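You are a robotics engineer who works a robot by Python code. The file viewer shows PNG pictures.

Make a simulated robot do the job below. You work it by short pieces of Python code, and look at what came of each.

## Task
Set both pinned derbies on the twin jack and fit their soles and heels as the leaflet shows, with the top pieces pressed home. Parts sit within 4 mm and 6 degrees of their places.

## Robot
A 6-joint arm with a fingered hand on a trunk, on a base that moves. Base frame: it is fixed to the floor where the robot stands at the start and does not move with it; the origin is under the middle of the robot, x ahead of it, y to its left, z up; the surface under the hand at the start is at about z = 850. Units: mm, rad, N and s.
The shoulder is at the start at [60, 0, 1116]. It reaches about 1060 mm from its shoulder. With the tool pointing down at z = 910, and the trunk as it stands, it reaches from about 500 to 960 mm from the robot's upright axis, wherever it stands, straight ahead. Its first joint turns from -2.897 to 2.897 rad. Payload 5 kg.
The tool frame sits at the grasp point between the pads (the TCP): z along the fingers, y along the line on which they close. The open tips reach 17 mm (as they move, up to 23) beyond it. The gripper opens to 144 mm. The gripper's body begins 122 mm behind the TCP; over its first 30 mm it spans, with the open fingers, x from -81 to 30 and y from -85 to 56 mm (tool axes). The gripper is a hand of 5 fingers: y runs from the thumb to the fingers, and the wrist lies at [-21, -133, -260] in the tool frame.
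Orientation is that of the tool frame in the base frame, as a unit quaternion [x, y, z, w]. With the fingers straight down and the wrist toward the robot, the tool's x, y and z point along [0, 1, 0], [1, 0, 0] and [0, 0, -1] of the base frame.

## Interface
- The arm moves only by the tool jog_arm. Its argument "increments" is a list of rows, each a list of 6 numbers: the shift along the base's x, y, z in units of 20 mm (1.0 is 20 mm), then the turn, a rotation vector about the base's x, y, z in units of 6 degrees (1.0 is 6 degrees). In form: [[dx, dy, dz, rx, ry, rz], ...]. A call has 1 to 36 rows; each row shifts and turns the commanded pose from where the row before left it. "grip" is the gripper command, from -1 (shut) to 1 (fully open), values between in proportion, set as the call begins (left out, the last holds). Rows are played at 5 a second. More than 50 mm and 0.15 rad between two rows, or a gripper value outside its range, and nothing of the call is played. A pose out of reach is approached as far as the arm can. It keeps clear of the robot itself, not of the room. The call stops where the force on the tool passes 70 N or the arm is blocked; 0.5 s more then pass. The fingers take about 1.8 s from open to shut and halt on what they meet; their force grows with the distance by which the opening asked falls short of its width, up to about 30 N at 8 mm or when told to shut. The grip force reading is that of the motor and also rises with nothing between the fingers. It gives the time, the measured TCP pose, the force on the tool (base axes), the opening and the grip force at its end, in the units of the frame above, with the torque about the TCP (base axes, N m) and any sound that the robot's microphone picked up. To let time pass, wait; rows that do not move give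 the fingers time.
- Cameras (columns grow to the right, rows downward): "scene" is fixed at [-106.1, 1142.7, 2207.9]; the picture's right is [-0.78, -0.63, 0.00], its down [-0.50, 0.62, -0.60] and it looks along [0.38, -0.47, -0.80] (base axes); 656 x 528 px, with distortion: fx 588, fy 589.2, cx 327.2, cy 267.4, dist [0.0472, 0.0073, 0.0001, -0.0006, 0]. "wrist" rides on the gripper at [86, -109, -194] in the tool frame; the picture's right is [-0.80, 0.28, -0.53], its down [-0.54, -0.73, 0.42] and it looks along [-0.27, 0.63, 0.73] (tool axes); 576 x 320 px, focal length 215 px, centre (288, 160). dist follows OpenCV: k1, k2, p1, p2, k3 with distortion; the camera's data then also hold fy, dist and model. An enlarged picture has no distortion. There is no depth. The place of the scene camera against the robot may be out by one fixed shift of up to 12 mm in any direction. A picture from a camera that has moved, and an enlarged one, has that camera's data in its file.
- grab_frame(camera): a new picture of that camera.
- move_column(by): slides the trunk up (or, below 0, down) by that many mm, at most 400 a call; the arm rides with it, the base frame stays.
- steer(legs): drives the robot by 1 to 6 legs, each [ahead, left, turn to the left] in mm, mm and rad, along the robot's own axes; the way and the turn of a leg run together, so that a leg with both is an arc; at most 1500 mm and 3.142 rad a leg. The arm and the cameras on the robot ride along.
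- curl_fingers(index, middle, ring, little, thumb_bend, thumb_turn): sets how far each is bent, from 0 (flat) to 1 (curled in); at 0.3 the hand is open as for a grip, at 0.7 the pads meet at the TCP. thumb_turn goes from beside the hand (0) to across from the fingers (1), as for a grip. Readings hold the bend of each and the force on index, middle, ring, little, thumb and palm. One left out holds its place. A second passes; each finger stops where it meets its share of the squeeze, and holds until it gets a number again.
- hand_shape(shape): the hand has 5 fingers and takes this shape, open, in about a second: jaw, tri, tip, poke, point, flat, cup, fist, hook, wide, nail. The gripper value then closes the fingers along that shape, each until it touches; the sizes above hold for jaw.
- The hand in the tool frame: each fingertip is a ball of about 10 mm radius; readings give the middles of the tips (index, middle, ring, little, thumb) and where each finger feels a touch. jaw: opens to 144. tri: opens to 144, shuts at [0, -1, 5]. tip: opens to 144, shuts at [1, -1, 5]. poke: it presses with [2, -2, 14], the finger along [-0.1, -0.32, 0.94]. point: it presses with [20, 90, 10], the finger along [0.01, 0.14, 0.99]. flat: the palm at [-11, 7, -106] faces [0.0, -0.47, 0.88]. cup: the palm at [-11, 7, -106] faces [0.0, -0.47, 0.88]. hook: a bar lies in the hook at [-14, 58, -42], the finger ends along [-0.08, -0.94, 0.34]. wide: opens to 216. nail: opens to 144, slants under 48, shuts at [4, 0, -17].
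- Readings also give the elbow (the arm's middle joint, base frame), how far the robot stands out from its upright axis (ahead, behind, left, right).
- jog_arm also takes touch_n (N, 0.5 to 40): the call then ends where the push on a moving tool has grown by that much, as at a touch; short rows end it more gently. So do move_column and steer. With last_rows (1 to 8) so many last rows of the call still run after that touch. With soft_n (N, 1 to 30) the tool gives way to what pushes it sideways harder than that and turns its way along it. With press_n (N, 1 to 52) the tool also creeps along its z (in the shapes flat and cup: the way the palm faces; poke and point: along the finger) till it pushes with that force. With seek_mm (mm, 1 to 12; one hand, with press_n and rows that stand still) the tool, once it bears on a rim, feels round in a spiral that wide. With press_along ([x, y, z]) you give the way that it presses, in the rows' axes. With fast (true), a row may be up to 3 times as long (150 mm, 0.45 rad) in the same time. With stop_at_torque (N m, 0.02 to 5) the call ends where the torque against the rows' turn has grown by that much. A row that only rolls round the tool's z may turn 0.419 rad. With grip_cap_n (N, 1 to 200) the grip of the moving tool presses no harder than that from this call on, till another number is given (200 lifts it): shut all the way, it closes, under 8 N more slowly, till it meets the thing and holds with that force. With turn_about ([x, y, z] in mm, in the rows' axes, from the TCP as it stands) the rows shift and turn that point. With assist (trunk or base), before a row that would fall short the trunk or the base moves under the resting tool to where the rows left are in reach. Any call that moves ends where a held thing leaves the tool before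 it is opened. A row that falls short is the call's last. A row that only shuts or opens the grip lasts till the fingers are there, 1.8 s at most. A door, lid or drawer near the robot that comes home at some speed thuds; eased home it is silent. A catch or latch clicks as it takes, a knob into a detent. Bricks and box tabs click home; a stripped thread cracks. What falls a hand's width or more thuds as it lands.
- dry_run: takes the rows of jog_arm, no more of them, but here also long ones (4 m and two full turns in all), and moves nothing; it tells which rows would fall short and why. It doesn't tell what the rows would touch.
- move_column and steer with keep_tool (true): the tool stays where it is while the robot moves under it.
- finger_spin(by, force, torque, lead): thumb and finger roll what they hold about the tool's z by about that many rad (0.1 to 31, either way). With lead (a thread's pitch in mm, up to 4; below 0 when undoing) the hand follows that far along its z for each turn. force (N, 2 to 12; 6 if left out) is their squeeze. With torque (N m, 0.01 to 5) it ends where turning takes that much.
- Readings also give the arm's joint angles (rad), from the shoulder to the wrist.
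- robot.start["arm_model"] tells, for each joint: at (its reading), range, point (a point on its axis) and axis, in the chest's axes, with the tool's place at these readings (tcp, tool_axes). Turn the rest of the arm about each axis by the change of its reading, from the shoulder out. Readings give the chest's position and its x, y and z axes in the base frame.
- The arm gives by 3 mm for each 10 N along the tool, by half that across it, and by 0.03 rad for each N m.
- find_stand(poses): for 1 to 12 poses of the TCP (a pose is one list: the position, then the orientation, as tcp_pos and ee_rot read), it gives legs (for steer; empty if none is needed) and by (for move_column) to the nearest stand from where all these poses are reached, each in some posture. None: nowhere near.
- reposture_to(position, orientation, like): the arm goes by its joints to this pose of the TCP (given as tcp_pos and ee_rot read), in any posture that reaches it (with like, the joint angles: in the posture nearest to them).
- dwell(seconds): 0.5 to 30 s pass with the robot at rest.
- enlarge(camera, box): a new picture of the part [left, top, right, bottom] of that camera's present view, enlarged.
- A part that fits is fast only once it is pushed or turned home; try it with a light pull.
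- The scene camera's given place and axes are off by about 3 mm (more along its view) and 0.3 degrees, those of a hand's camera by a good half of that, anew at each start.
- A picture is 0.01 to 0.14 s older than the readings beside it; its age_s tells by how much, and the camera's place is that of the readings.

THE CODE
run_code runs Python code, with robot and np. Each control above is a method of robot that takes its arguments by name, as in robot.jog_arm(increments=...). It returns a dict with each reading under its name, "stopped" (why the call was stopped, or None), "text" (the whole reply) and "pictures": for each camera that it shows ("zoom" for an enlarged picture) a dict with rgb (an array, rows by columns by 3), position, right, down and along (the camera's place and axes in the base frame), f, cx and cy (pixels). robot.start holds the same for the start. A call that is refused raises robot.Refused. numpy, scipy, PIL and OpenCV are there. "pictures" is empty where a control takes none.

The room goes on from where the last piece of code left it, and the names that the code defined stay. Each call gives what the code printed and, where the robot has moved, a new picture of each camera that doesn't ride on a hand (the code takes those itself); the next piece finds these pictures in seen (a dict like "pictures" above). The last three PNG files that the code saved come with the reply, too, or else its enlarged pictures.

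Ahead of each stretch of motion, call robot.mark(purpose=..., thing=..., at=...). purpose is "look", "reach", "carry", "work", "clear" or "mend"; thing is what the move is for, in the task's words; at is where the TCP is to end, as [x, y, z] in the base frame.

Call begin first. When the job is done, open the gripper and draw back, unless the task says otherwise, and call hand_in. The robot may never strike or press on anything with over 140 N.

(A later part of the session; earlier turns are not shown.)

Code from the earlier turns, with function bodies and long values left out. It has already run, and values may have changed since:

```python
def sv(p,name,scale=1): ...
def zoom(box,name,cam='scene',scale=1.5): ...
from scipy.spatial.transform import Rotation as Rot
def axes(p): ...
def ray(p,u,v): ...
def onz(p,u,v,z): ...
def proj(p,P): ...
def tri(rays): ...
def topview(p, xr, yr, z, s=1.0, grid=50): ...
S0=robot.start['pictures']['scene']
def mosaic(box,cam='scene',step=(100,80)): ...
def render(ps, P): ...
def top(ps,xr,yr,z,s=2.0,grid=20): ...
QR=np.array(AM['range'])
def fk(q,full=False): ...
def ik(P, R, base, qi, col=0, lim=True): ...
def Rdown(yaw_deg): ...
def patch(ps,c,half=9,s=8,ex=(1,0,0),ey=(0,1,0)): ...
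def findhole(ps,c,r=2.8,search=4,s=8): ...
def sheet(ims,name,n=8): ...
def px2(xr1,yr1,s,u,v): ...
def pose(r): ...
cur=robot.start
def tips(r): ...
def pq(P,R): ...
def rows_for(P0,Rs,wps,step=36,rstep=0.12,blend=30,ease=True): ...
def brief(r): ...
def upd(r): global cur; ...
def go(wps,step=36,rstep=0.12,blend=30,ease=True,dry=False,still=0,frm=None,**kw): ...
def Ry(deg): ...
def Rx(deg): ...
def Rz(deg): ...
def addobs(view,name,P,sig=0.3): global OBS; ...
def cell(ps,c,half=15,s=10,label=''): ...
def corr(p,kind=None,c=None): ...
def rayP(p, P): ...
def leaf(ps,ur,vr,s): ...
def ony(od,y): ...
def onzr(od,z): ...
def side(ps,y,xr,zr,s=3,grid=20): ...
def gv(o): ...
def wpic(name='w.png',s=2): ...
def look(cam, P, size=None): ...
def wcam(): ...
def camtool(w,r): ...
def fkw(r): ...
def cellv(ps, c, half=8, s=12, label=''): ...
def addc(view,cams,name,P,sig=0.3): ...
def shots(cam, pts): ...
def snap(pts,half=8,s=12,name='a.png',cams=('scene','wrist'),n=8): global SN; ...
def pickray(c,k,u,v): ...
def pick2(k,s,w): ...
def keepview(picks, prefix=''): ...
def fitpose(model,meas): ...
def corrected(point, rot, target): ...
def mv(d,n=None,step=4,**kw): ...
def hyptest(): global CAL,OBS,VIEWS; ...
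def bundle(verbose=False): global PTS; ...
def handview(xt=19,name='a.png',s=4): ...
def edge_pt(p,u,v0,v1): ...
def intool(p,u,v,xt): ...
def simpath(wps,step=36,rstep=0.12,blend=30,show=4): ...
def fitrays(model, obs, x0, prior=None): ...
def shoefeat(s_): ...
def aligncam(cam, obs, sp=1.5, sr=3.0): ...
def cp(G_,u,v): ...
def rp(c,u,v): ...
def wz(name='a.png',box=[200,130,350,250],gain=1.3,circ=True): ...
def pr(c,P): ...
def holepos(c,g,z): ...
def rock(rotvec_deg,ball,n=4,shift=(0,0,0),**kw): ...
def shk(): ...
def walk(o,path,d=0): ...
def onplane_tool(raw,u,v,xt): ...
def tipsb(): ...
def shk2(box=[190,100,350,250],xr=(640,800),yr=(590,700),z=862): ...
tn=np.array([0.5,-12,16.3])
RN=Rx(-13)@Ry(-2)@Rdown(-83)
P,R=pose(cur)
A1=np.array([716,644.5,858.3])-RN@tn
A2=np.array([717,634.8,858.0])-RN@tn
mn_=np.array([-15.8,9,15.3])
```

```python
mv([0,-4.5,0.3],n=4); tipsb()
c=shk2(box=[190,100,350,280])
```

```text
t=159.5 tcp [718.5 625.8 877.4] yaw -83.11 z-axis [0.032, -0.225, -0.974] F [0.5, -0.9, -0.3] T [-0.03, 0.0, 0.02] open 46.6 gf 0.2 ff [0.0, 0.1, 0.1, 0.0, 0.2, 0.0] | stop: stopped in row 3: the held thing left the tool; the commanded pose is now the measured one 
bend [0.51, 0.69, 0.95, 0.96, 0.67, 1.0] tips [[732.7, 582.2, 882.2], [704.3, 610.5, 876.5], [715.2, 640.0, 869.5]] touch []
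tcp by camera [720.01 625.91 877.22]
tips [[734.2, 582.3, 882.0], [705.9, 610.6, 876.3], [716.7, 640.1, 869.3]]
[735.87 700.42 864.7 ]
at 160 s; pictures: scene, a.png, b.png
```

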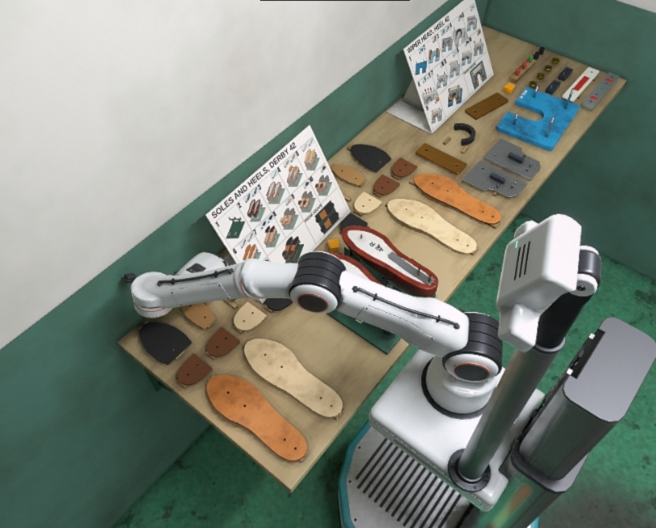

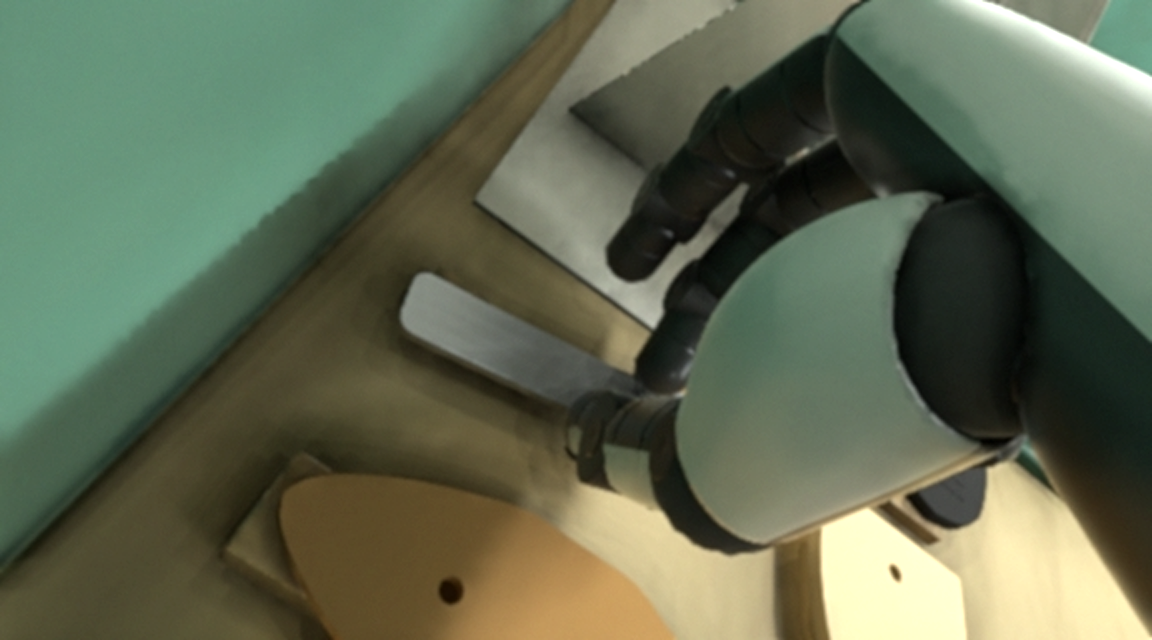

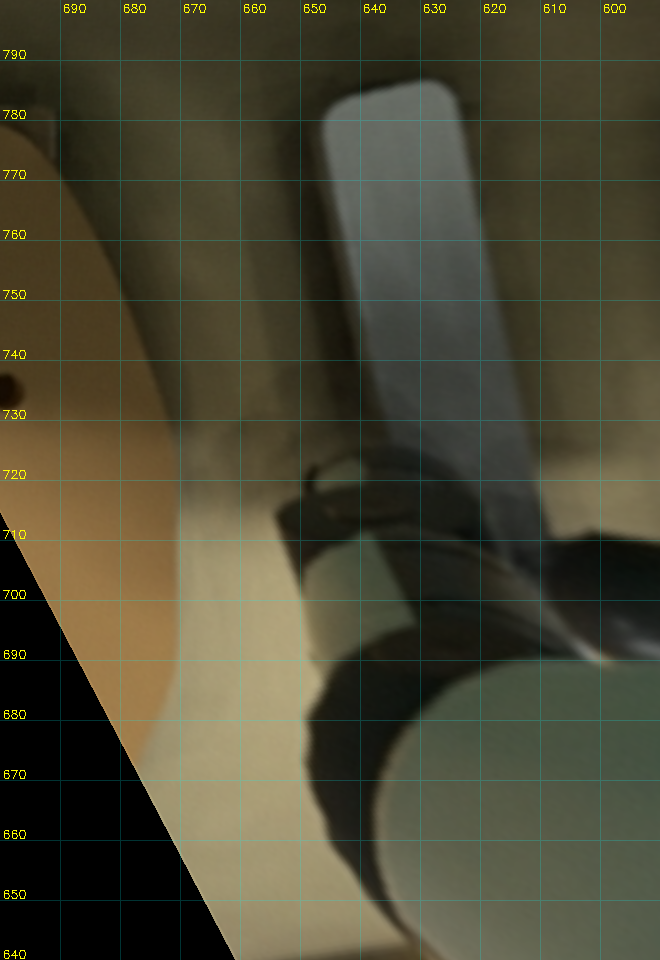

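```python
robot.mark(purpose='reach',thing='left shank',at=[722,626,871])
upd(robot.curl_fingers(index=0.645,middle=0.645,thumb_bend=0.635)); tipsb(); print(cur['fingertips'])
```

```text
t=160.8 tcp [718.6 625.9 877.5] yaw -83.11 z-axis [0.032, -0.225, -0.974] F [-0.3, -0.7, -0.7] T [0.0, 0.01, 0.03] open 40.2 gf 0.2 ff [0.0, 0.1, 0.0, 0.0, 0.1, 0.0] | stop: None 
bend [0.57, 0.64, 0.95, 0.96, 0.63, 1.0] tips [[731.3, 596.0, 878.4], [705.0, 603.2, 876.0], [716.3, 646.1, 868.3]] touch []
[[9.0, 30.6, 6.2], [-16.3, 20.0, 6.1], [-35.5, -10.3, -78.0], [-50.8, -10.8, -87.0], [0.1, -21.9, 4.3]]
at 161 s; pictures: scene
```

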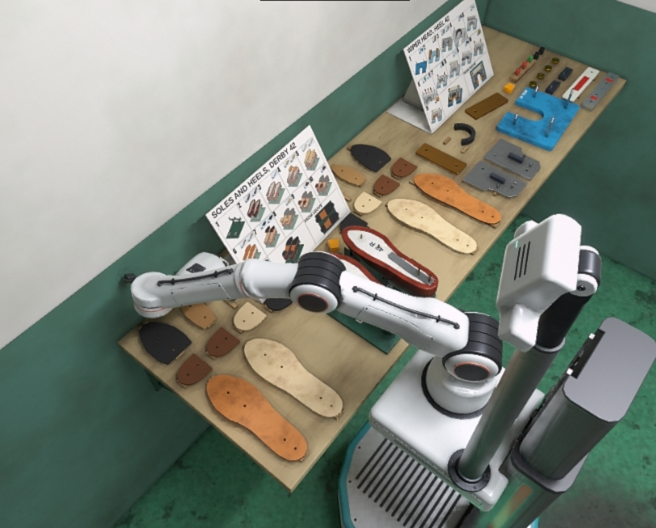

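```python
RG=Rz(10)@Rx(-16)@Ry(1.5)@Rdown(-90)
TG=np.array([717.7,642.4,863.6])-RG@np.array([0,-17.5,4.3]); print(TG)
for nm_,t_ in (('i',(9,13.5,6)),('m',(-16,13.5,5.6)),('t_open',(0,-22,4.3))): print(nm_,TG+RG@np.array(t_))
go([(TG+[0,0,4],RG)],step=2,rstep=0.012,blend=1); tipsb(); print(cur['stands out'])
c=shk2(box=[190,100,350,280])
```

```text
[720.53 627.02 872.56]
i [731.78 614.08 870.28]
m [707.13 610.03 871.3 ]
t_open [716.95 646.66 862.36]
t=162.9 tcp [721.1 625.6 874.9] yaw -79.96 z-axis [0.023, -0.272, -0.962] F [-0.5, -0.2, 1.2] T [-0.01, -0.03, -0.03] open 29.9 gf 0.2 ff [0.1, 0.0, 0.0, 0.0, 0.0, 0.1] | stop: None 
bend [0.64, 0.64, 0.95, 0.96, 0.63, 1.0] tips [[733.4, 607.6, 874.5], [708.5, 602.3, 874.9], [716.6, 647.1, 865.0]] touch []
[817.0, 319.0, 392.0, 319.0]
tcp by camera [721.37 627.8  877.01]
tips [[733.7, 609.8, 876.6], [708.8, 604.5, 877.0], [716.9, 649.3, 867.1]]
[735.62 701.42 864.7 ]
at 163 s; pictures: scene, a.png, b.png
```

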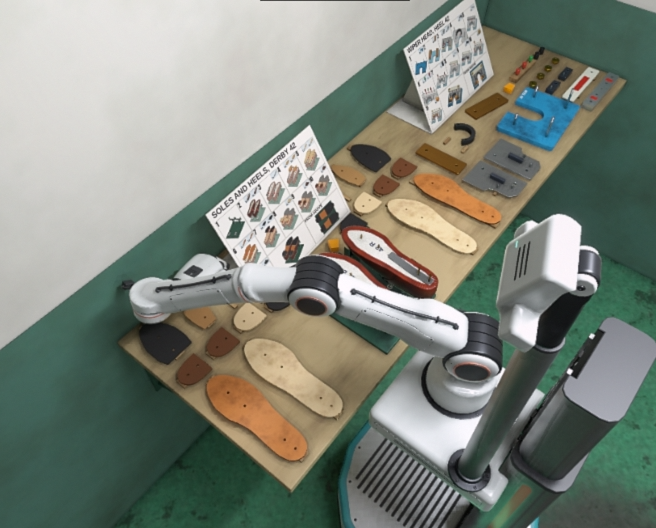

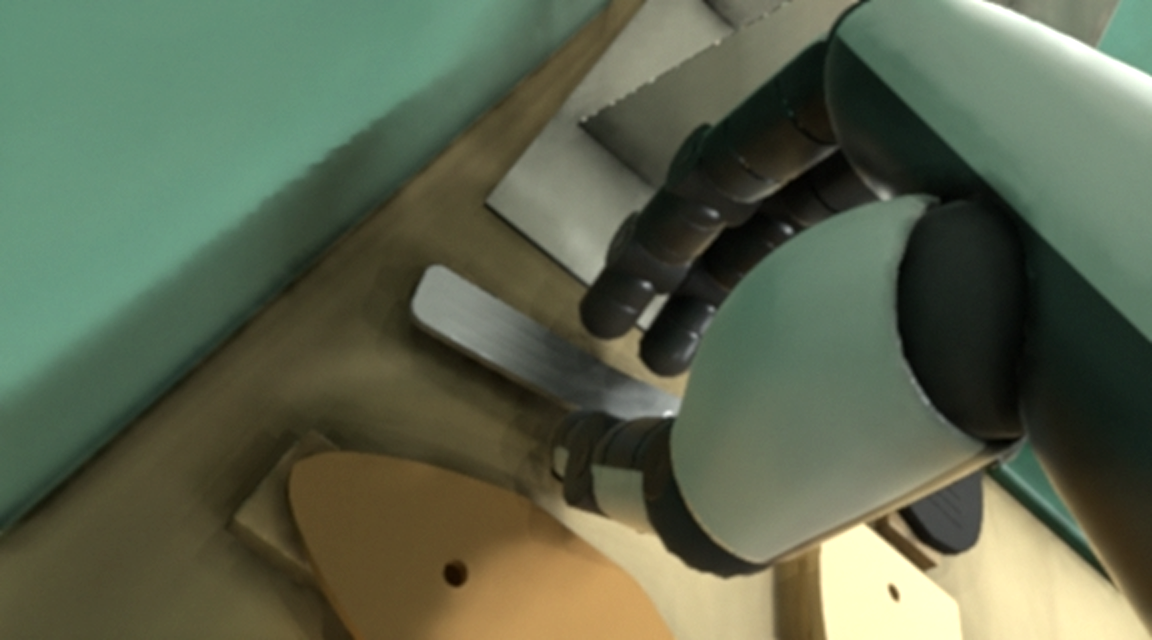

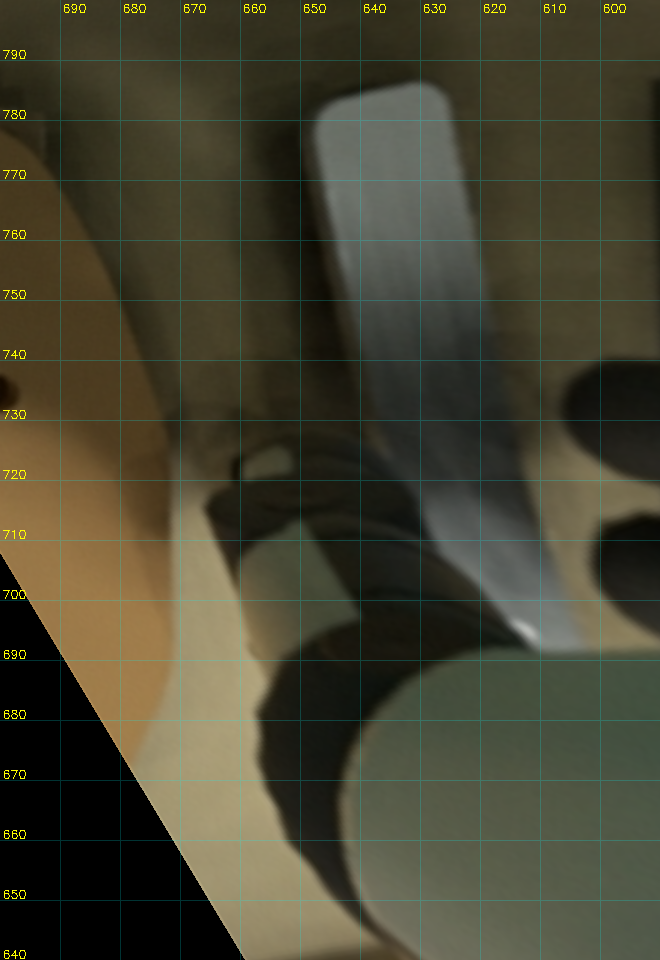

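```python
mv([0,-0.5,-5.5],n=5,touch_n=3.0); tipsb()
c=shk2(box=[190,100,350,280])
```

```text
t=164.3 tcp [721.7 625.7 874.5] yaw -79.96 z-axis [0.023, -0.27, -0.962] F [0.3, -0.5, 1.4] T [0.05, -0.02, -0.03] open 31.1 gf 1.0 ff [0.0, 0.0, 0.0, 0.0, 1.9, 0.0] | stop: stopped in row 4: the force on the tool changed by as much as was asked; the commanded pose now lies on the row's line, as far along as the tool got 
bend [0.64, 0.64, 0.95, 0.96, 0.63, 1.0] tips [[734.0, 607.7, 874.0], [709.1, 602.4, 874.4], [719.1, 648.7, 863.9]] touch [('t', [723.5, 649.9, 850.0], [6.4, -29.3, 17.1])]
tcp by camera [722.34 626.71 875.29]
tips [[734.6, 608.7, 874.8], [709.8, 603.4, 875.2], [719.7, 649.7, 864.7]]
[735.87 700.42 864.7 ]
at 164 s; pictures: scene, a.png, b.png
```

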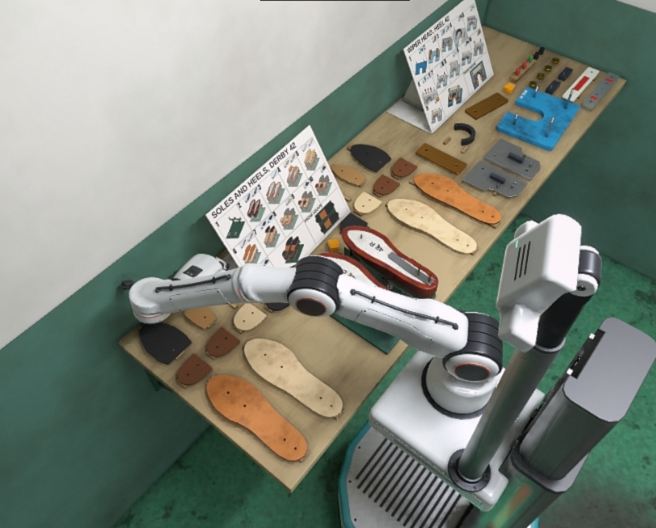

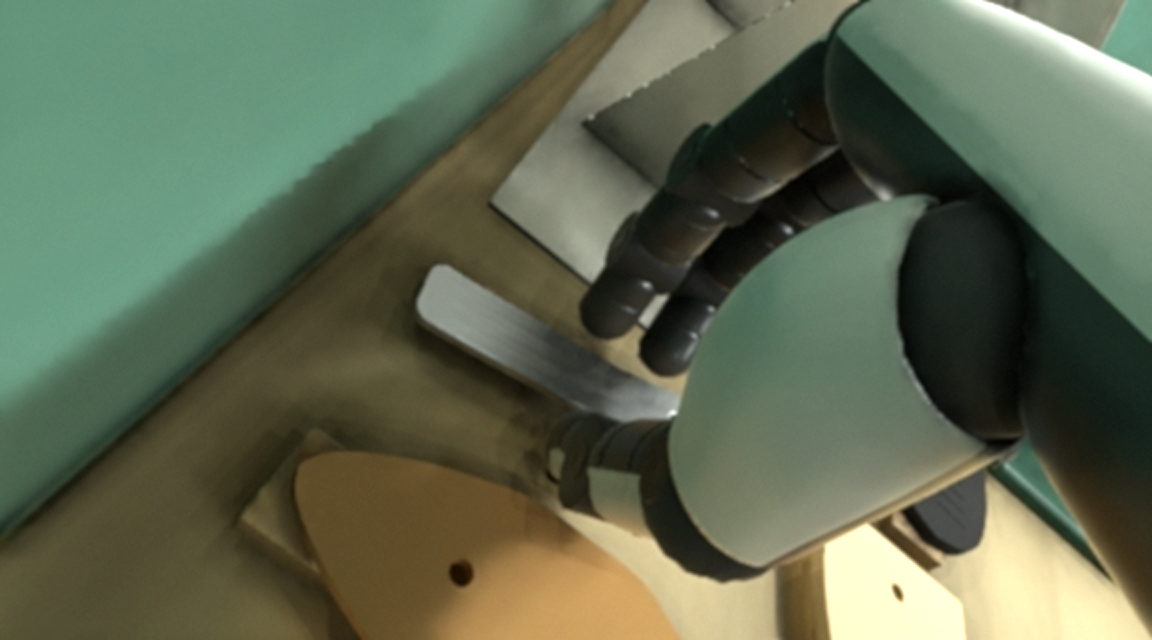

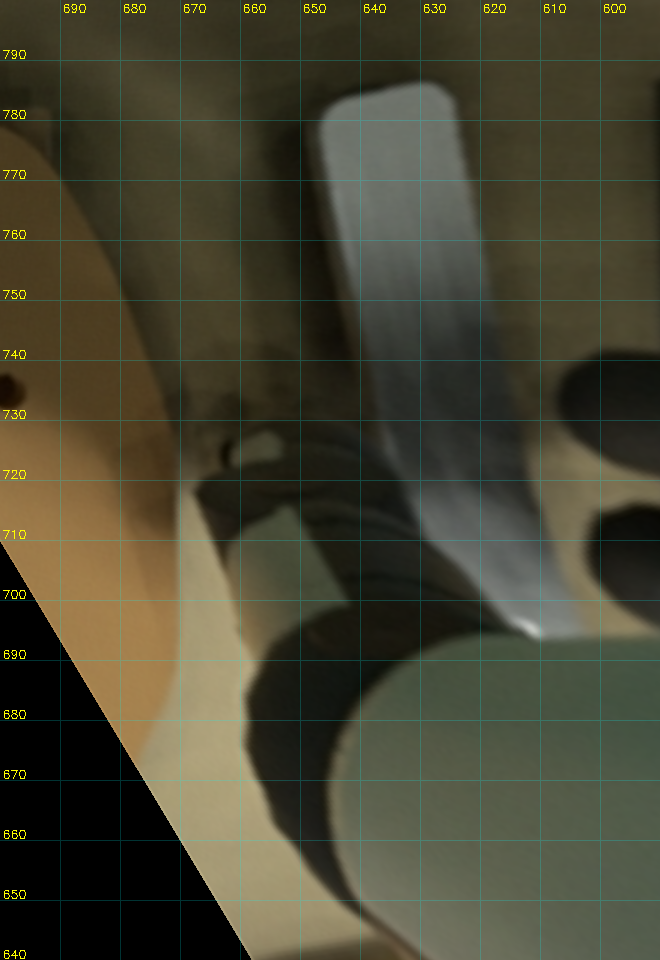

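```python
upd(robot.curl_fingers(index=0.65,middle=0.65,thumb_bend=0.662)); tipsb()
rock([2.8*np.cos(np.radians(10)),2.8*np.sin(np.radians(10)),0],(0,-21,17),n=3,shift=(0,0,-1.6),touch_n=3); tipsb(); print(cur['fingertips'])
c=shk2(box=[190,100,350,280])
```

```text
t=165.4 tcp [721.4 625.6 874.6] yaw -79.96 z-axis [0.023, -0.272, -0.962] F [-0.3, 0.9, 0.6] T [-0.02, -0.01, 0.0] open 23.1 gf 0.2 ff [0.0, 0.0, 0.0, 0.0, 0.1, 0.0] | stop: None 
bend [0.65, 0.65, 0.95, 0.96, 0.66, 1.0] tips [[733.4, 606.9, 874.5], [708.8, 602.3, 874.6], [717.8, 642.0, 865.9]] touch []
t=166.6 tcp [722.  626.8 872.8] yaw -79.94 z-axis [0.011, -0.248, -0.969] F [-0.8, 0.0, 0.1] T [0.0, 0.0, -0.03] open 24.1 gf 0.1 ff [0.1, 0.0, 0.1, 0.0, 0.0, 0.0] | stop: stopped in row 3: the force on the tool changed by as much as was asked; the commanded pose now lies on the row's line, as far along as the tool got 
bend [0.65, 0.65, 0.95, 0.96, 0.65, 1.0] tips [[734.0, 608.1, 872.1], [709.0, 604.5, 872.3], [718.8, 643.7, 864.1]] touch []
[[8.7, 19.7, 5.5], [-16.5, 19.0, 5.9], [-35.5, -10.3, -78.0], [-50.8, -10.8, -87.0], [-0.1, -18.8, 4.2]]
tcp by camera [722.02 627.73 873.06]
tips [[734.0, 609.0, 872.3], [709.0, 605.4, 872.5], [718.8, 644.6, 864.4]]
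[735.99 701.29 864.7 ]
at 167 s; pictures: scene, a.png, b.png
```

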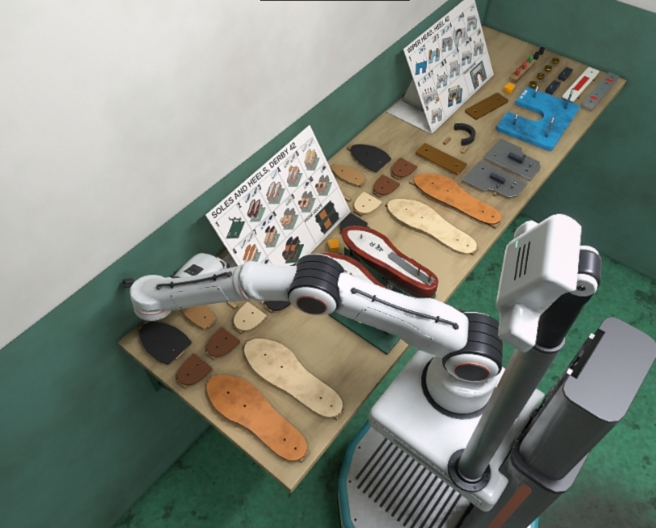

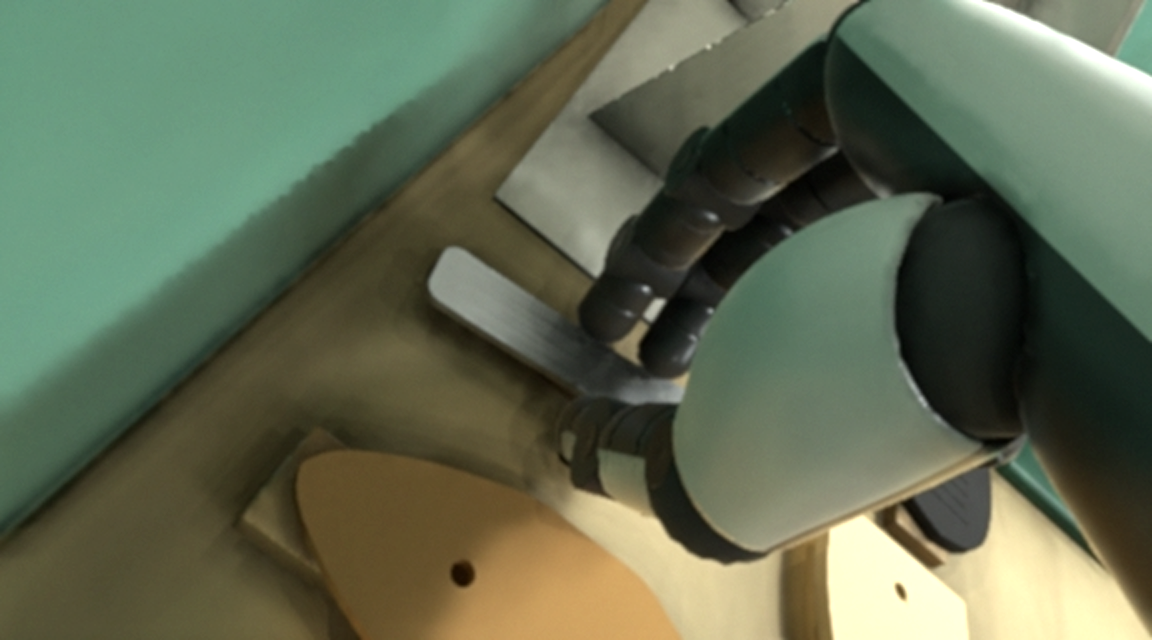

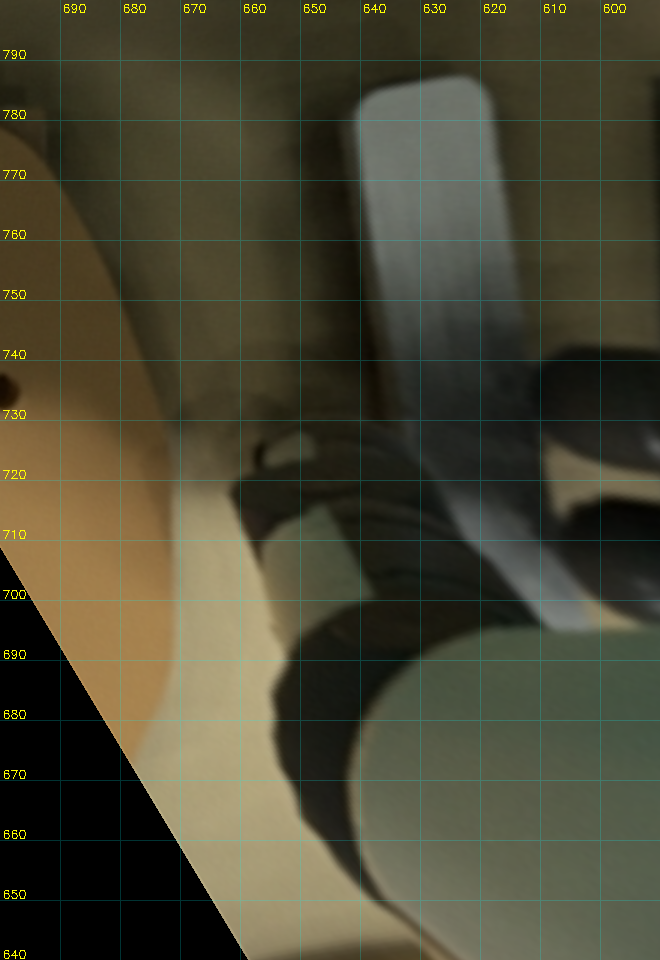

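```python
rock([1.4*np.cos(np.radians(10)),1.4*np.sin(np.radians(10)),0],(0,-21,17),n=2,shift=(0,0,0.2)); tipsb()
upd(robot.curl_fingers(index=0.72,middle=0.72,thumb_bend=0.72)); tipsb(); print(cur['fingertips'])
c=shk2(box=[190,100,350,280])
```

```text
t=167.8 tcp [722.5 625.1 872.7] yaw -79.88 z-axis [0.009, -0.223, -0.975] F [0.1, -0.6, 0.1] T [-0.01, 0.04, 0.02] open 24.1 gf 0.0 ff [0.0, 0.0, 0.1, 0.1, 0.0, 0.0] | stop: None 
bend [0.65, 0.65, 0.95, 0.96, 0.65, 1.0] tips [[734.5, 606.4, 871.4], [709.6, 602.8, 871.6], [719.2, 642.2, 864.5]] touch []
t=169.1 tcp [722.9 625.7 875.5] yaw -79.89 z-axis [0.011, -0.221, -0.975] F [0.7, 1.0, 3.9] T [-0.01, 0.01, -0.02] open 9.0 gf 8.7 ff [1.4, 5.3, 0.0, 0.0, 12.0, 0.0] | stop: None 
bend [0.67, 0.66, 0.95, 0.96, 0.72, 1.0] tips [[734.7, 611.7, 872.2], [710.4, 606.5, 873.3], [720.2, 632.4, 870.3]] touch [('i', [740.2, 610.2, 862.5], [14.8, 15.0, 16.3]), ('m', [714.8, 607.6, 863.8], [-10.7, 13.4, 15.3]), ('t', [716.5, 629.0, 860.0], [-5.3, -7.7, 14.3])]
[[9.3, 14.7, 6.4], [-15.5, 15.8, 6.2], [-35.5, -10.3, -78.0], [-50.8, -10.8, -87.0], [-1.4, -8.1, 3.6]]
tcp by camera [722.5  627.56 874.16]
tips [[734.3, 613.6, 870.9], [710.0, 608.4, 872.0], [719.8, 634.3, 868.9]]
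[735.62 702.17 864.7 ]
at 169 s; pictures: scene, a.png, b.png
```

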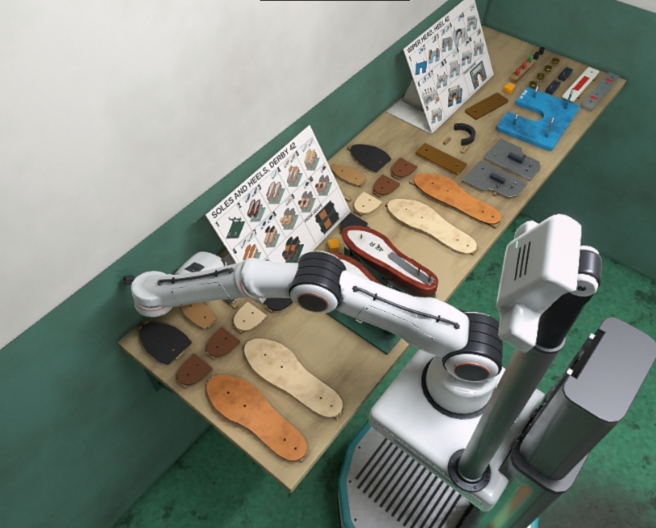

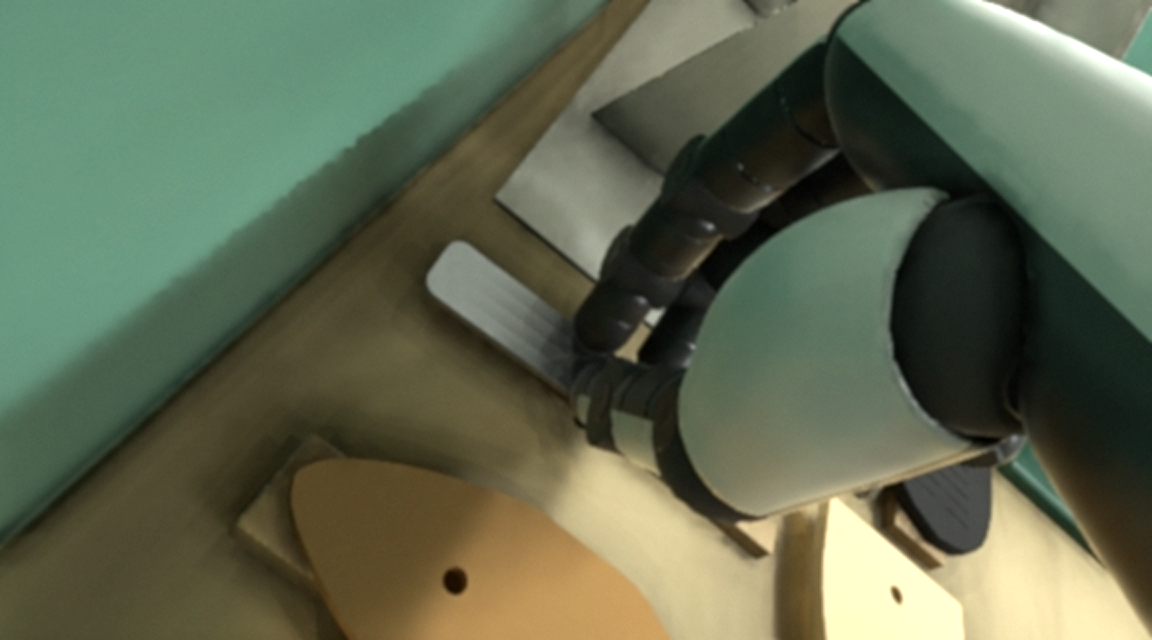

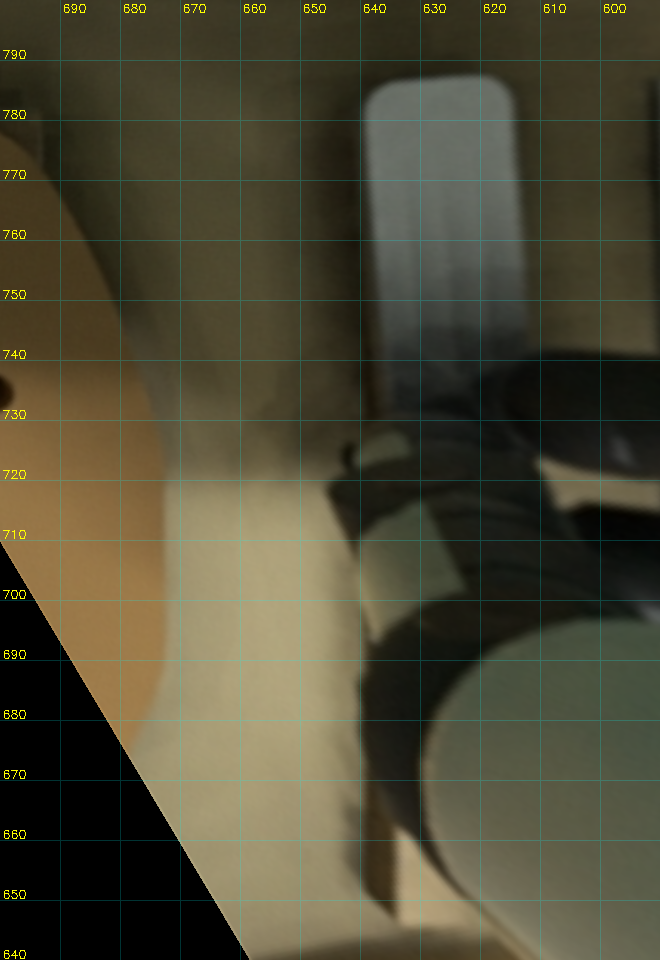

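```python
robot.mark(purpose='carry',thing='left shank',at=[300,435,1015])
mv([0,1.5,5],n=5,still=3); tipsb(); print(cur['fingertips'])
c=shk2(box=[190,100,350,280])
```

```text
t=170.8 tcp [722.9 627.  878.4] yaw -79.89 z-axis [0.012, -0.224, -0.974] F [0.8, 0.4, -0.5] T [0.0, -0.03, 0.0] open 8.8 gf 6.4 ff [2.6, 3.5, 0.1, 0.1, 6.9, 0.1] | stop: None 
bend [0.66, 0.67, 0.95, 0.96, 0.71, 1.0] tips [[735.1, 612.0, 876.8], [710.2, 608.8, 877.0], [726.3, 633.7, 873.7]] touch [('i', [739.9, 608.9, 864.2], [14.1, 17.1, 18.1]), ('m', [714.7, 610.7, 864.9], [-10.5, 11.2, 16.7]), ('t', [719.7, 632.1, 861.8], [-1.8, -9.1, 15.0])]
[[9.5, 16.1, 5.1], [-15.6, 15.0, 5.3], [-35.5, -10.3, -78.0], [-50.8, -10.8, -87.0], [4.6, -6.9, 3.1]]
tcp by camera [722.06 628.22 877.88]
tips [[734.2, 613.2, 876.2], [709.3, 610.0, 876.5], [725.4, 634.9, 873.2]]
[735.12 702.42 864.7 ]
at 171 s; pictures: scene, a.png, b.png
```

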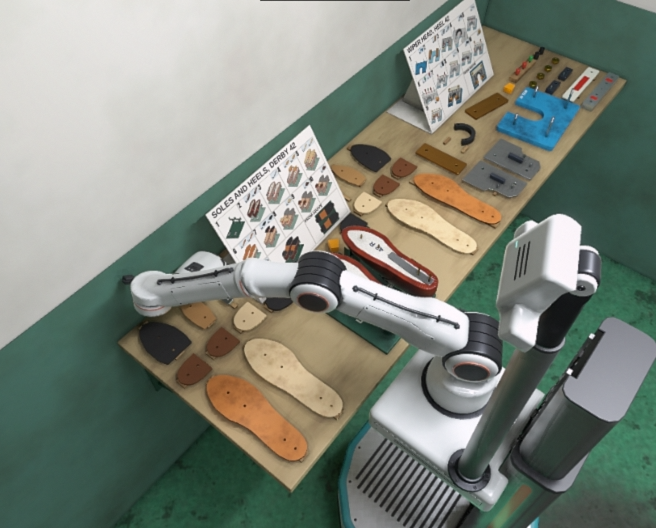

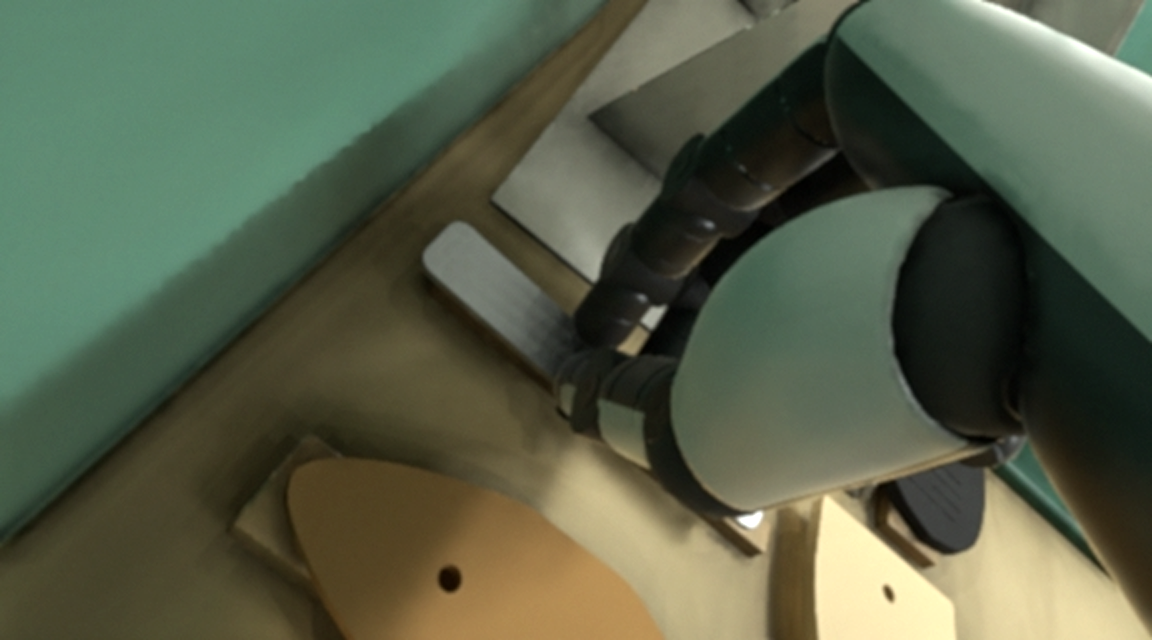

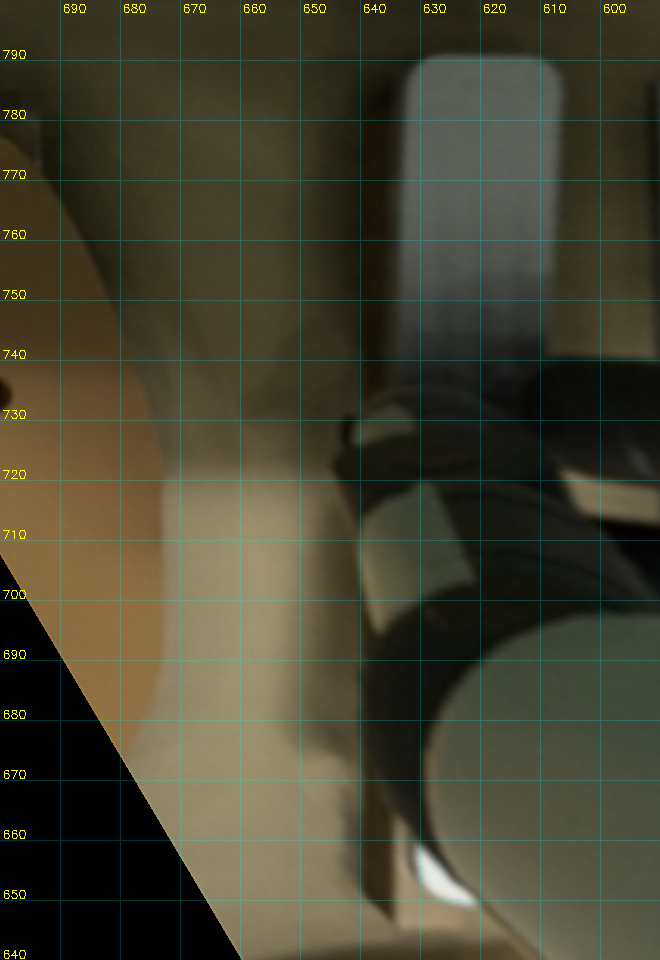

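```python
P,R=pose(cur)
go([(P+[0,6,14],R),(P+[-6,42,32],R)],step=7,blend=6); tipsb(); print(cur['fingertips'])
c,Pc=wz(box=[190,100,350,280])
zs=look('scene',(690,665,895),1.0); sv(zs,'b.png',1.5)
```

```text
t=173.1 tcp [716.1 668.2 910.6] yaw -79.89 z-axis [0.012, -0.224, -0.974] F [-0.1, -0.3, -0.6] T [0.0, 0.01, 0.03] open 8.8 gf 6.2 ff [2.6, 3.5, 0.0, 0.0, 6.9, 0.0] | stop: None 
bend [0.66, 0.67, 0.95, 0.96, 0.71, 1.0] tips [[728.3, 653.2, 909.0], [703.4, 650.0, 909.2], [719.5, 674.9, 905.9]] touch [('i', [734.2, 650.9, 896.7], [15.3, 16.6, 17.6]), ('m', [708.6, 650.6, 897.7], [-10.0, 12.7, 16.4]), ('t', [712.3, 673.0, 893.8], [-2.5, -9.0, 15.3])]
[[9.5, 16.1, 5.1], [-15.6, 15.0, 5.3], [-35.5, -10.3, -78.0], [-50.8, -10.8, -87.0], [4.6, -6.9, 3.1]]
tcp by camera [716.06 671.02 911.18]
at 173 s; pictures: scene, a.png, b.png
```

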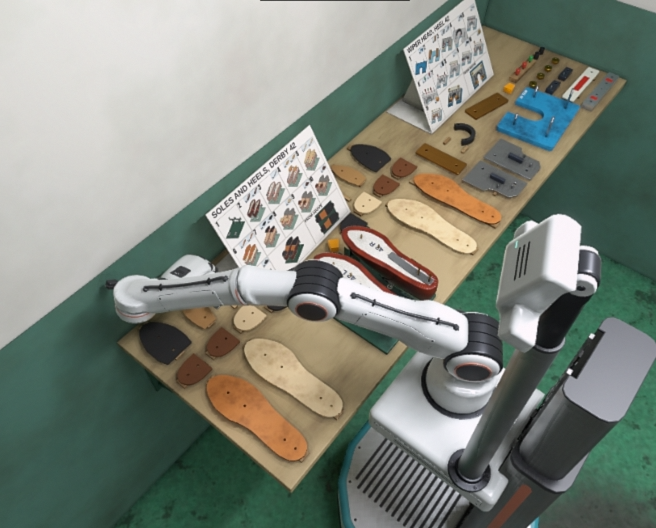

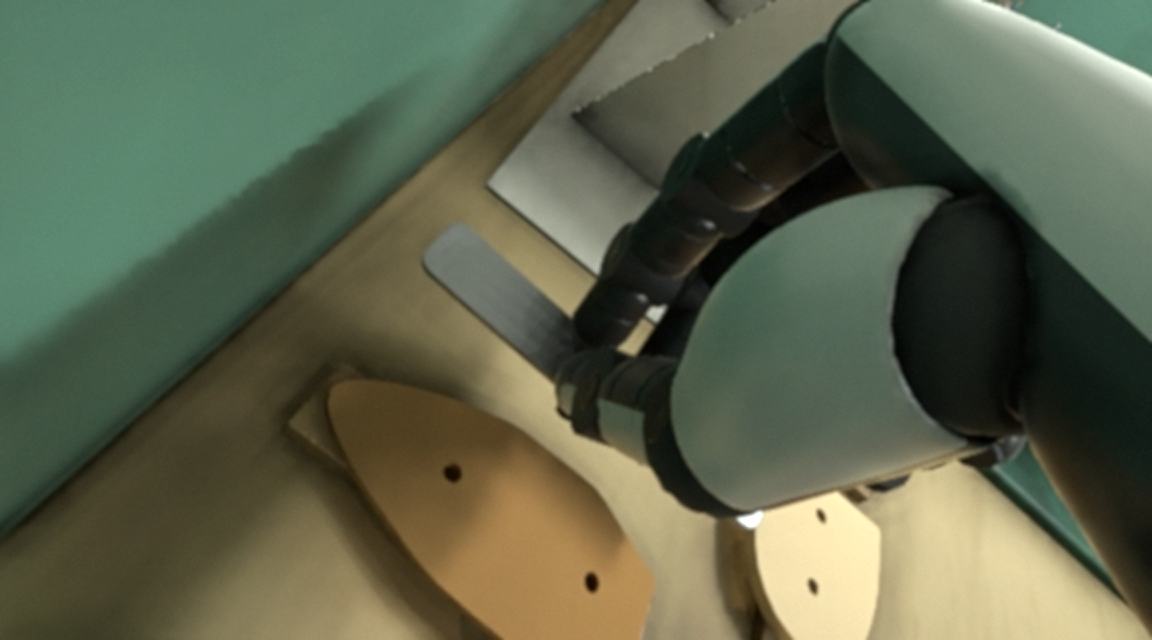

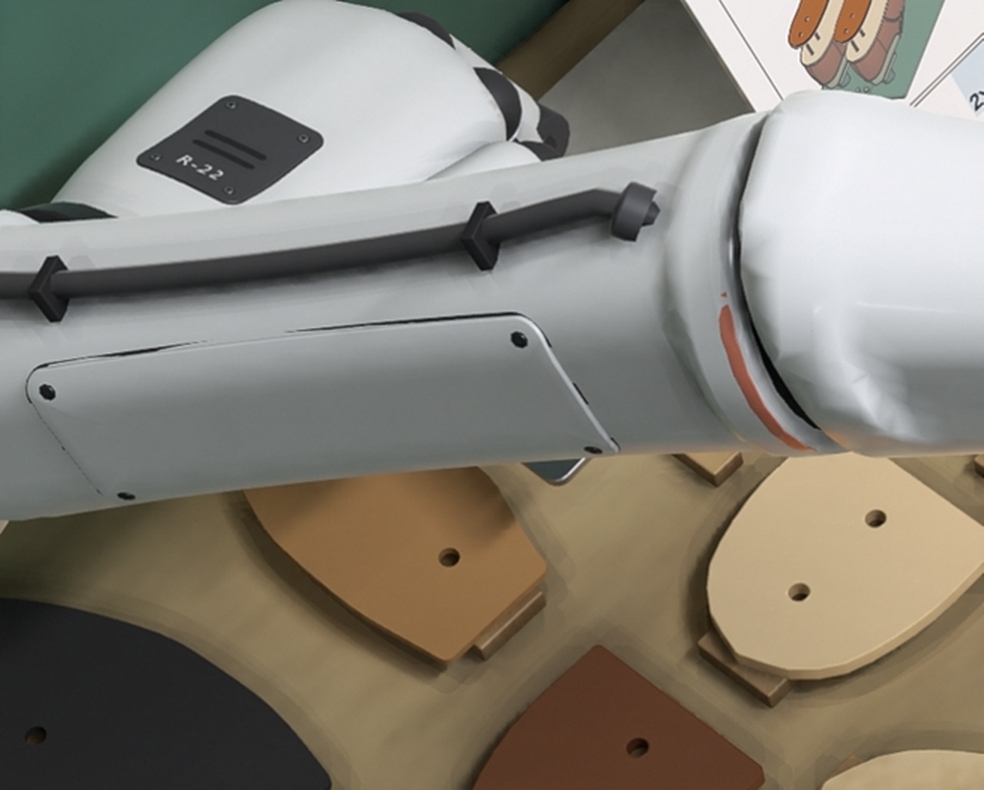

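```python
CS=np.array(corr(S0)['position'])
def segd(p1,q1,p2,q2):
    t_=np.linspace(0,1,25)[:,None]; A=p2+(q2-p2)*t_; d=q1-p1; u=np.clip(((A-p1)@d)/(d@d),0,1)[:,None]; return np.linalg.norm(A-(p1+u*d),axis=1)
def armpts(P,R,base,qi,col=0):
    q,e=ik(P,R,base,qi,col); T,pts=fk(q,True)
    Rb=Rot.from_euler('z',base[2]).as_matrix(); c=np.array([base[0],base[1],1116+col])+Rb@np.array([1.7,-1,0])
    return q,e,pts@Rb.T+c
def occl(P,R,base,X,qi,col=0):
    q,e,pts=armpts(P,R,base,qi,col); sh,el,wr=pts[1],pts[2],pts[4]
    m=[(segd(X,CS,sh,el)-62).min(),(segd(X,CS,el,wr)-np.linspace(52,42,25)).min(),(segd(X,CS,wr,P+R@[-22,-20,-150])-np.linspace(48,40,25)).min()]
    return min(m),q,e
P,R=pose(cur); qn=np.array(cur['joint angles']); b0=cur['robot x, y, heading']
print(armpts(P,R,b0,qn)[2],QR)
print('check now',occl(P,R,b0,np.array([655,668,903.]),qn)[0], occl(P,R,b0,np.array([646,677,903.]),qn)[0])
RF=Ry(-5.5)@Rx(7.5)@Rz(-1)@R; PF=np.array([307,432,1030.])
for col in (0,60,-150):
  for bx in (-30,-130):
    for by in (-100,0,100,200,300,480,700):
        m,q,e=occl(PF,RF,(bx,by,0),PTS['Lt3'],qn,col); m2=occl(PF,RF,(bx,by,0),PTS['Lt2'],qn,col)[0]
        print(col,bx,by,round(m),round(m2),q.round(2),round(e,1))
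```

```text
[[  44.8   481.98  944.6 ]
 [  44.69  481.78 1116.3 ]
 [ 328.62  649.52 1249.92]
 [ 446.03  718.9  1237.92]
 [ 669.23  850.93 1135.08]
 [ 677.13  797.93 1089.97]] [[-2.86  2.86]
 [-1.47  2.06]
 [ 0.    0.  ]
 [ 0.03  2.57]
 [-2.86  2.86]
 [-2.86  2.86]
 [-3.    3.  ]]
check now -23.062300645603234 -14.88848660034466
0 -30 -100 20 -4 [-1.28  0.93  0.    0.8  -1.7   2.85  1.37] 0.0
0 -30 0 21 -4 [-1.23  0.59  0.    1.37 -1.26  2.31  1.86] 0.0
0 -30 100 21 -4 [-1.17  0.33  0.    1.75 -1.15  2.09  1.99] 0.0
0 -30 200 20 -4 [-1.08  0.1   0.    2.05 -1.12  1.95  2.03] 0.0
0 -30 300 17 -4 [-0.94 -0.12  0.    2.3  -1.14  1.84  2.  ] 0.0
0 -30 480 7 -8 [-0.46 -0.47  0.    2.57 -1.23  1.62  1.72] 12.3
0 -30 700 -34 -39 [ 0.5  -0.47  0.    2.57 -1.1   0.83  1.33] 9.7
0 -130 -100 14 -11 [-1.15  1.06  0.    0.58 -1.81  2.86  1.18] 11.1
0 -130 0 16 -5 [-1.09  0.71  0.    1.17 -1.36  2.33  1.68] 0.0
0 -130 100 16 -5 [-1.01  0.46  0.    1.57 -1.23  2.07  1.86] 0.0
0 -130 200 15 -5 [-0.9   0.24  0.    1.87 -1.18  1.88  1.92] 0.0
0 -130 300 11 -8 [-0.75  0.06  0.    2.11 -1.19  1.73  1.91] 0.0
0 -130 480 -5 -18 [-0.33 -0.21  0.    2.38 -1.24  1.42  1.78] 0.0
0 -130 700 -43 -43 [ 0.35 -0.2   0.    2.37 -1.22  0.88  1.54] 0.0
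60 -30 -100 21 -4 [-1.28  0.96  0.    0.89 -1.41  2.54  1.69] 0.0
60 -30 0 21 -4 [-1.23  0.65  0.    1.43 -1.14  2.14  2.01] 0.0
60 -30 100 21 -4 [-1.17  0.41  0.    1.8  -1.05  1.92  2.14] 0.0
60 -30 200 21 -4 [-1.08  0.2   0.    2.1  -1.03  1.77  2.19] 0.0
60 -30 300 20 -4 [-0.94 -0.01  0.    2.36 -1.07  1.65  2.18] 0.0
60 -30 480 29 13 [-0.45 -0.26  0.    2.57 -1.19  1.46  1.92] 32.7
60 -30 700 -29 -27 [ 0.5  -0.28  0.    2.57 -1.22  0.74  1.56] 29.6
60 -130 -100 15 -6 [-1.15  1.17  0.    0.51 -1.74  2.8   1.27] 0.0
60 -130 0 18 -4 [-1.09  0.76  0.    1.23 -1.24  2.16  1.85] 0.0
60 -130 100 18 -4 [-1.01  0.53  0.    1.62 -1.14  1.91  2.  ] 0.0
60 -130 200 17 -4 [-0.9   0.33  0.    1.92 -1.12  1.73  2.06] 0.0
60 -130 300 15 -5 [-0.75  0.15  0.    2.16 -1.14  1.58  2.07] 0.0
60 -130 480 2 -13 [-0.33 -0.09  0.    2.44 -1.25  1.28  1.98] 0.0
60 -130 700 -32 -36 [ 0.35 -0.08  0.    2.43 -1.37  0.77  1.82] 0.0
-150 -30 -100 11 -2 [-1.28  0.66  0.    0.91 -1.76  2.86  1.28] 53.4
-150 -30 0 14 -11 [-1.23  0.47  0.    1.19 -1.76  2.86  1.27] 15.9
-150 -30 100 17 -4 [-1.17  0.23  0.    1.51 -1.6   2.67  1.43] 0.0
-150 -30 200 15 -6 [-1.08 -0.02  0.    1.81 -1.49  2.48  1.52] 0.0
-150 -30 300 9 -10 [-0.94 -0.26  0.    2.04 -1.47  2.36  1.49] 0.0
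-150 -30 480 -16 -25 [-0.47 -0.63  0.    2.31 -1.41  2.02  1.26] 0.0
-150 -30 700 -12 -22 [ 0.5  -0.62  0.    2.3  -0.97  1.17  0.86] 0.0
-150 -130 -100 5 -2 [-1.16  0.79  0.    0.7  -1.87  2.86  1.1 ] 57.4
-150 -130 0 9 -13 [-1.09  0.61  0.    0.97 -1.86  2.86  1.09] 14.9
-150 -130 100 10 -9 [-1.01  0.37  0.    1.32 -1.62  2.58  1.33] 0.0
-150 -130 200 7 -11 [-0.9   0.13  0.    1.64 -1.47  2.34  1.46] 0.0
-150 -130 300 1 -15 [-0.75 -0.08  0.    1.87 -1.41  2.16  1.47] 0.0
-150 -130 480 -21 -27 [-0.33 -0.35  0.    2.11 -1.32  1.8   1.33] 0.0
-150 -130 700 -23 -30 [ 0.35 -0.34  0.    2.11 -1.06  1.2   1.05] 0.0
at 173 s; pictures: none, as the robot has not moved
```

```python
robot.mark(purpose='carry',thing='left shank',at=[307,432,1030])
P,R=pose(cur)
go([(P+[-60,2,60],R),([317,636,1062],RF)],step=28,blend=40)
tipsb()
if cur['finger forces'][4]>3:
    upd(robot.steer(legs=[[-10,-204,0]])); tipsb(); print(cur['robot x, y, heading'],cur['fingertips'])
c,Pc=wz(box=[190,100,350,280])
zs=look('scene',(270,430,1025),1.0); sv(zs,'b.png',1.5)
```

```text
t=177.7 tcp [ 318.5  636.3 1060.6] yaw -81.54 z-axis [0.103, -0.094, -0.99] F [-0.8, -0.1, 0.3] T [0.04, 0.0, -0.02] open 8.4 gf 6.2 ff [2.5, 3.5, 0.1, 0.0, 6.3, 0.0] | stop: None 
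bend [0.66, 0.67, 0.95, 0.96, 0.71, 1.0] tips [[330.7, 621.5, 1058.1], [305.9, 618.6, 1055.6], [322.8, 643.6, 1056.8]] touch [('i', [338.2, 619.9, 1046.0], [15.5, 17.4, 18.0]), ('m', [311.8, 621.4, 1045.3], [-10.3, 12.0, 15.9]), ('t', [316.0, 643.3, 1043.4], [-2.9, -9.1, 16.1])]
t=179.4 tcp [ 306.2  436.8 1060.7] yaw -81.54 z-axis [0.103, -0.094, -0.99] F [-0.2, 1.0, -1.1] T [0.0, -0.01, 0.0] open 8.4 gf 6.2 ff [2.6, 3.7, 0.0, 0.0, 6.4, 0.0] | stop: None 
bend [0.66, 0.67, 0.95, 0.96, 0.71, 1.0] tips [[318.4, 422.0, 1058.2], [293.6, 419.1, 1055.7], [310.5, 444.1, 1056.9]] touch [('i', [325.6, 420.2, 1045.6], [15.2, 17.5, 18.5]), ('m', [298.9, 421.7, 1045.0], [-10.9, 12.1, 16.2]), ('t', [304.4, 443.7, 1044.3], [-2.1, -8.8, 15.4])]
[-27.3, 282.2, -0.002] [[9.5, 16.1, 5.1], [-15.6, 15.0, 5.3], [-35.5, -10.3, -78.0], [-50.8, -10.8, -87.0], [5.0, -7.0, 3.5]]
tcp by camera [ 307.93  437.43 1061.31]
at 179 s; pictures: scene, a.png, b.png
```

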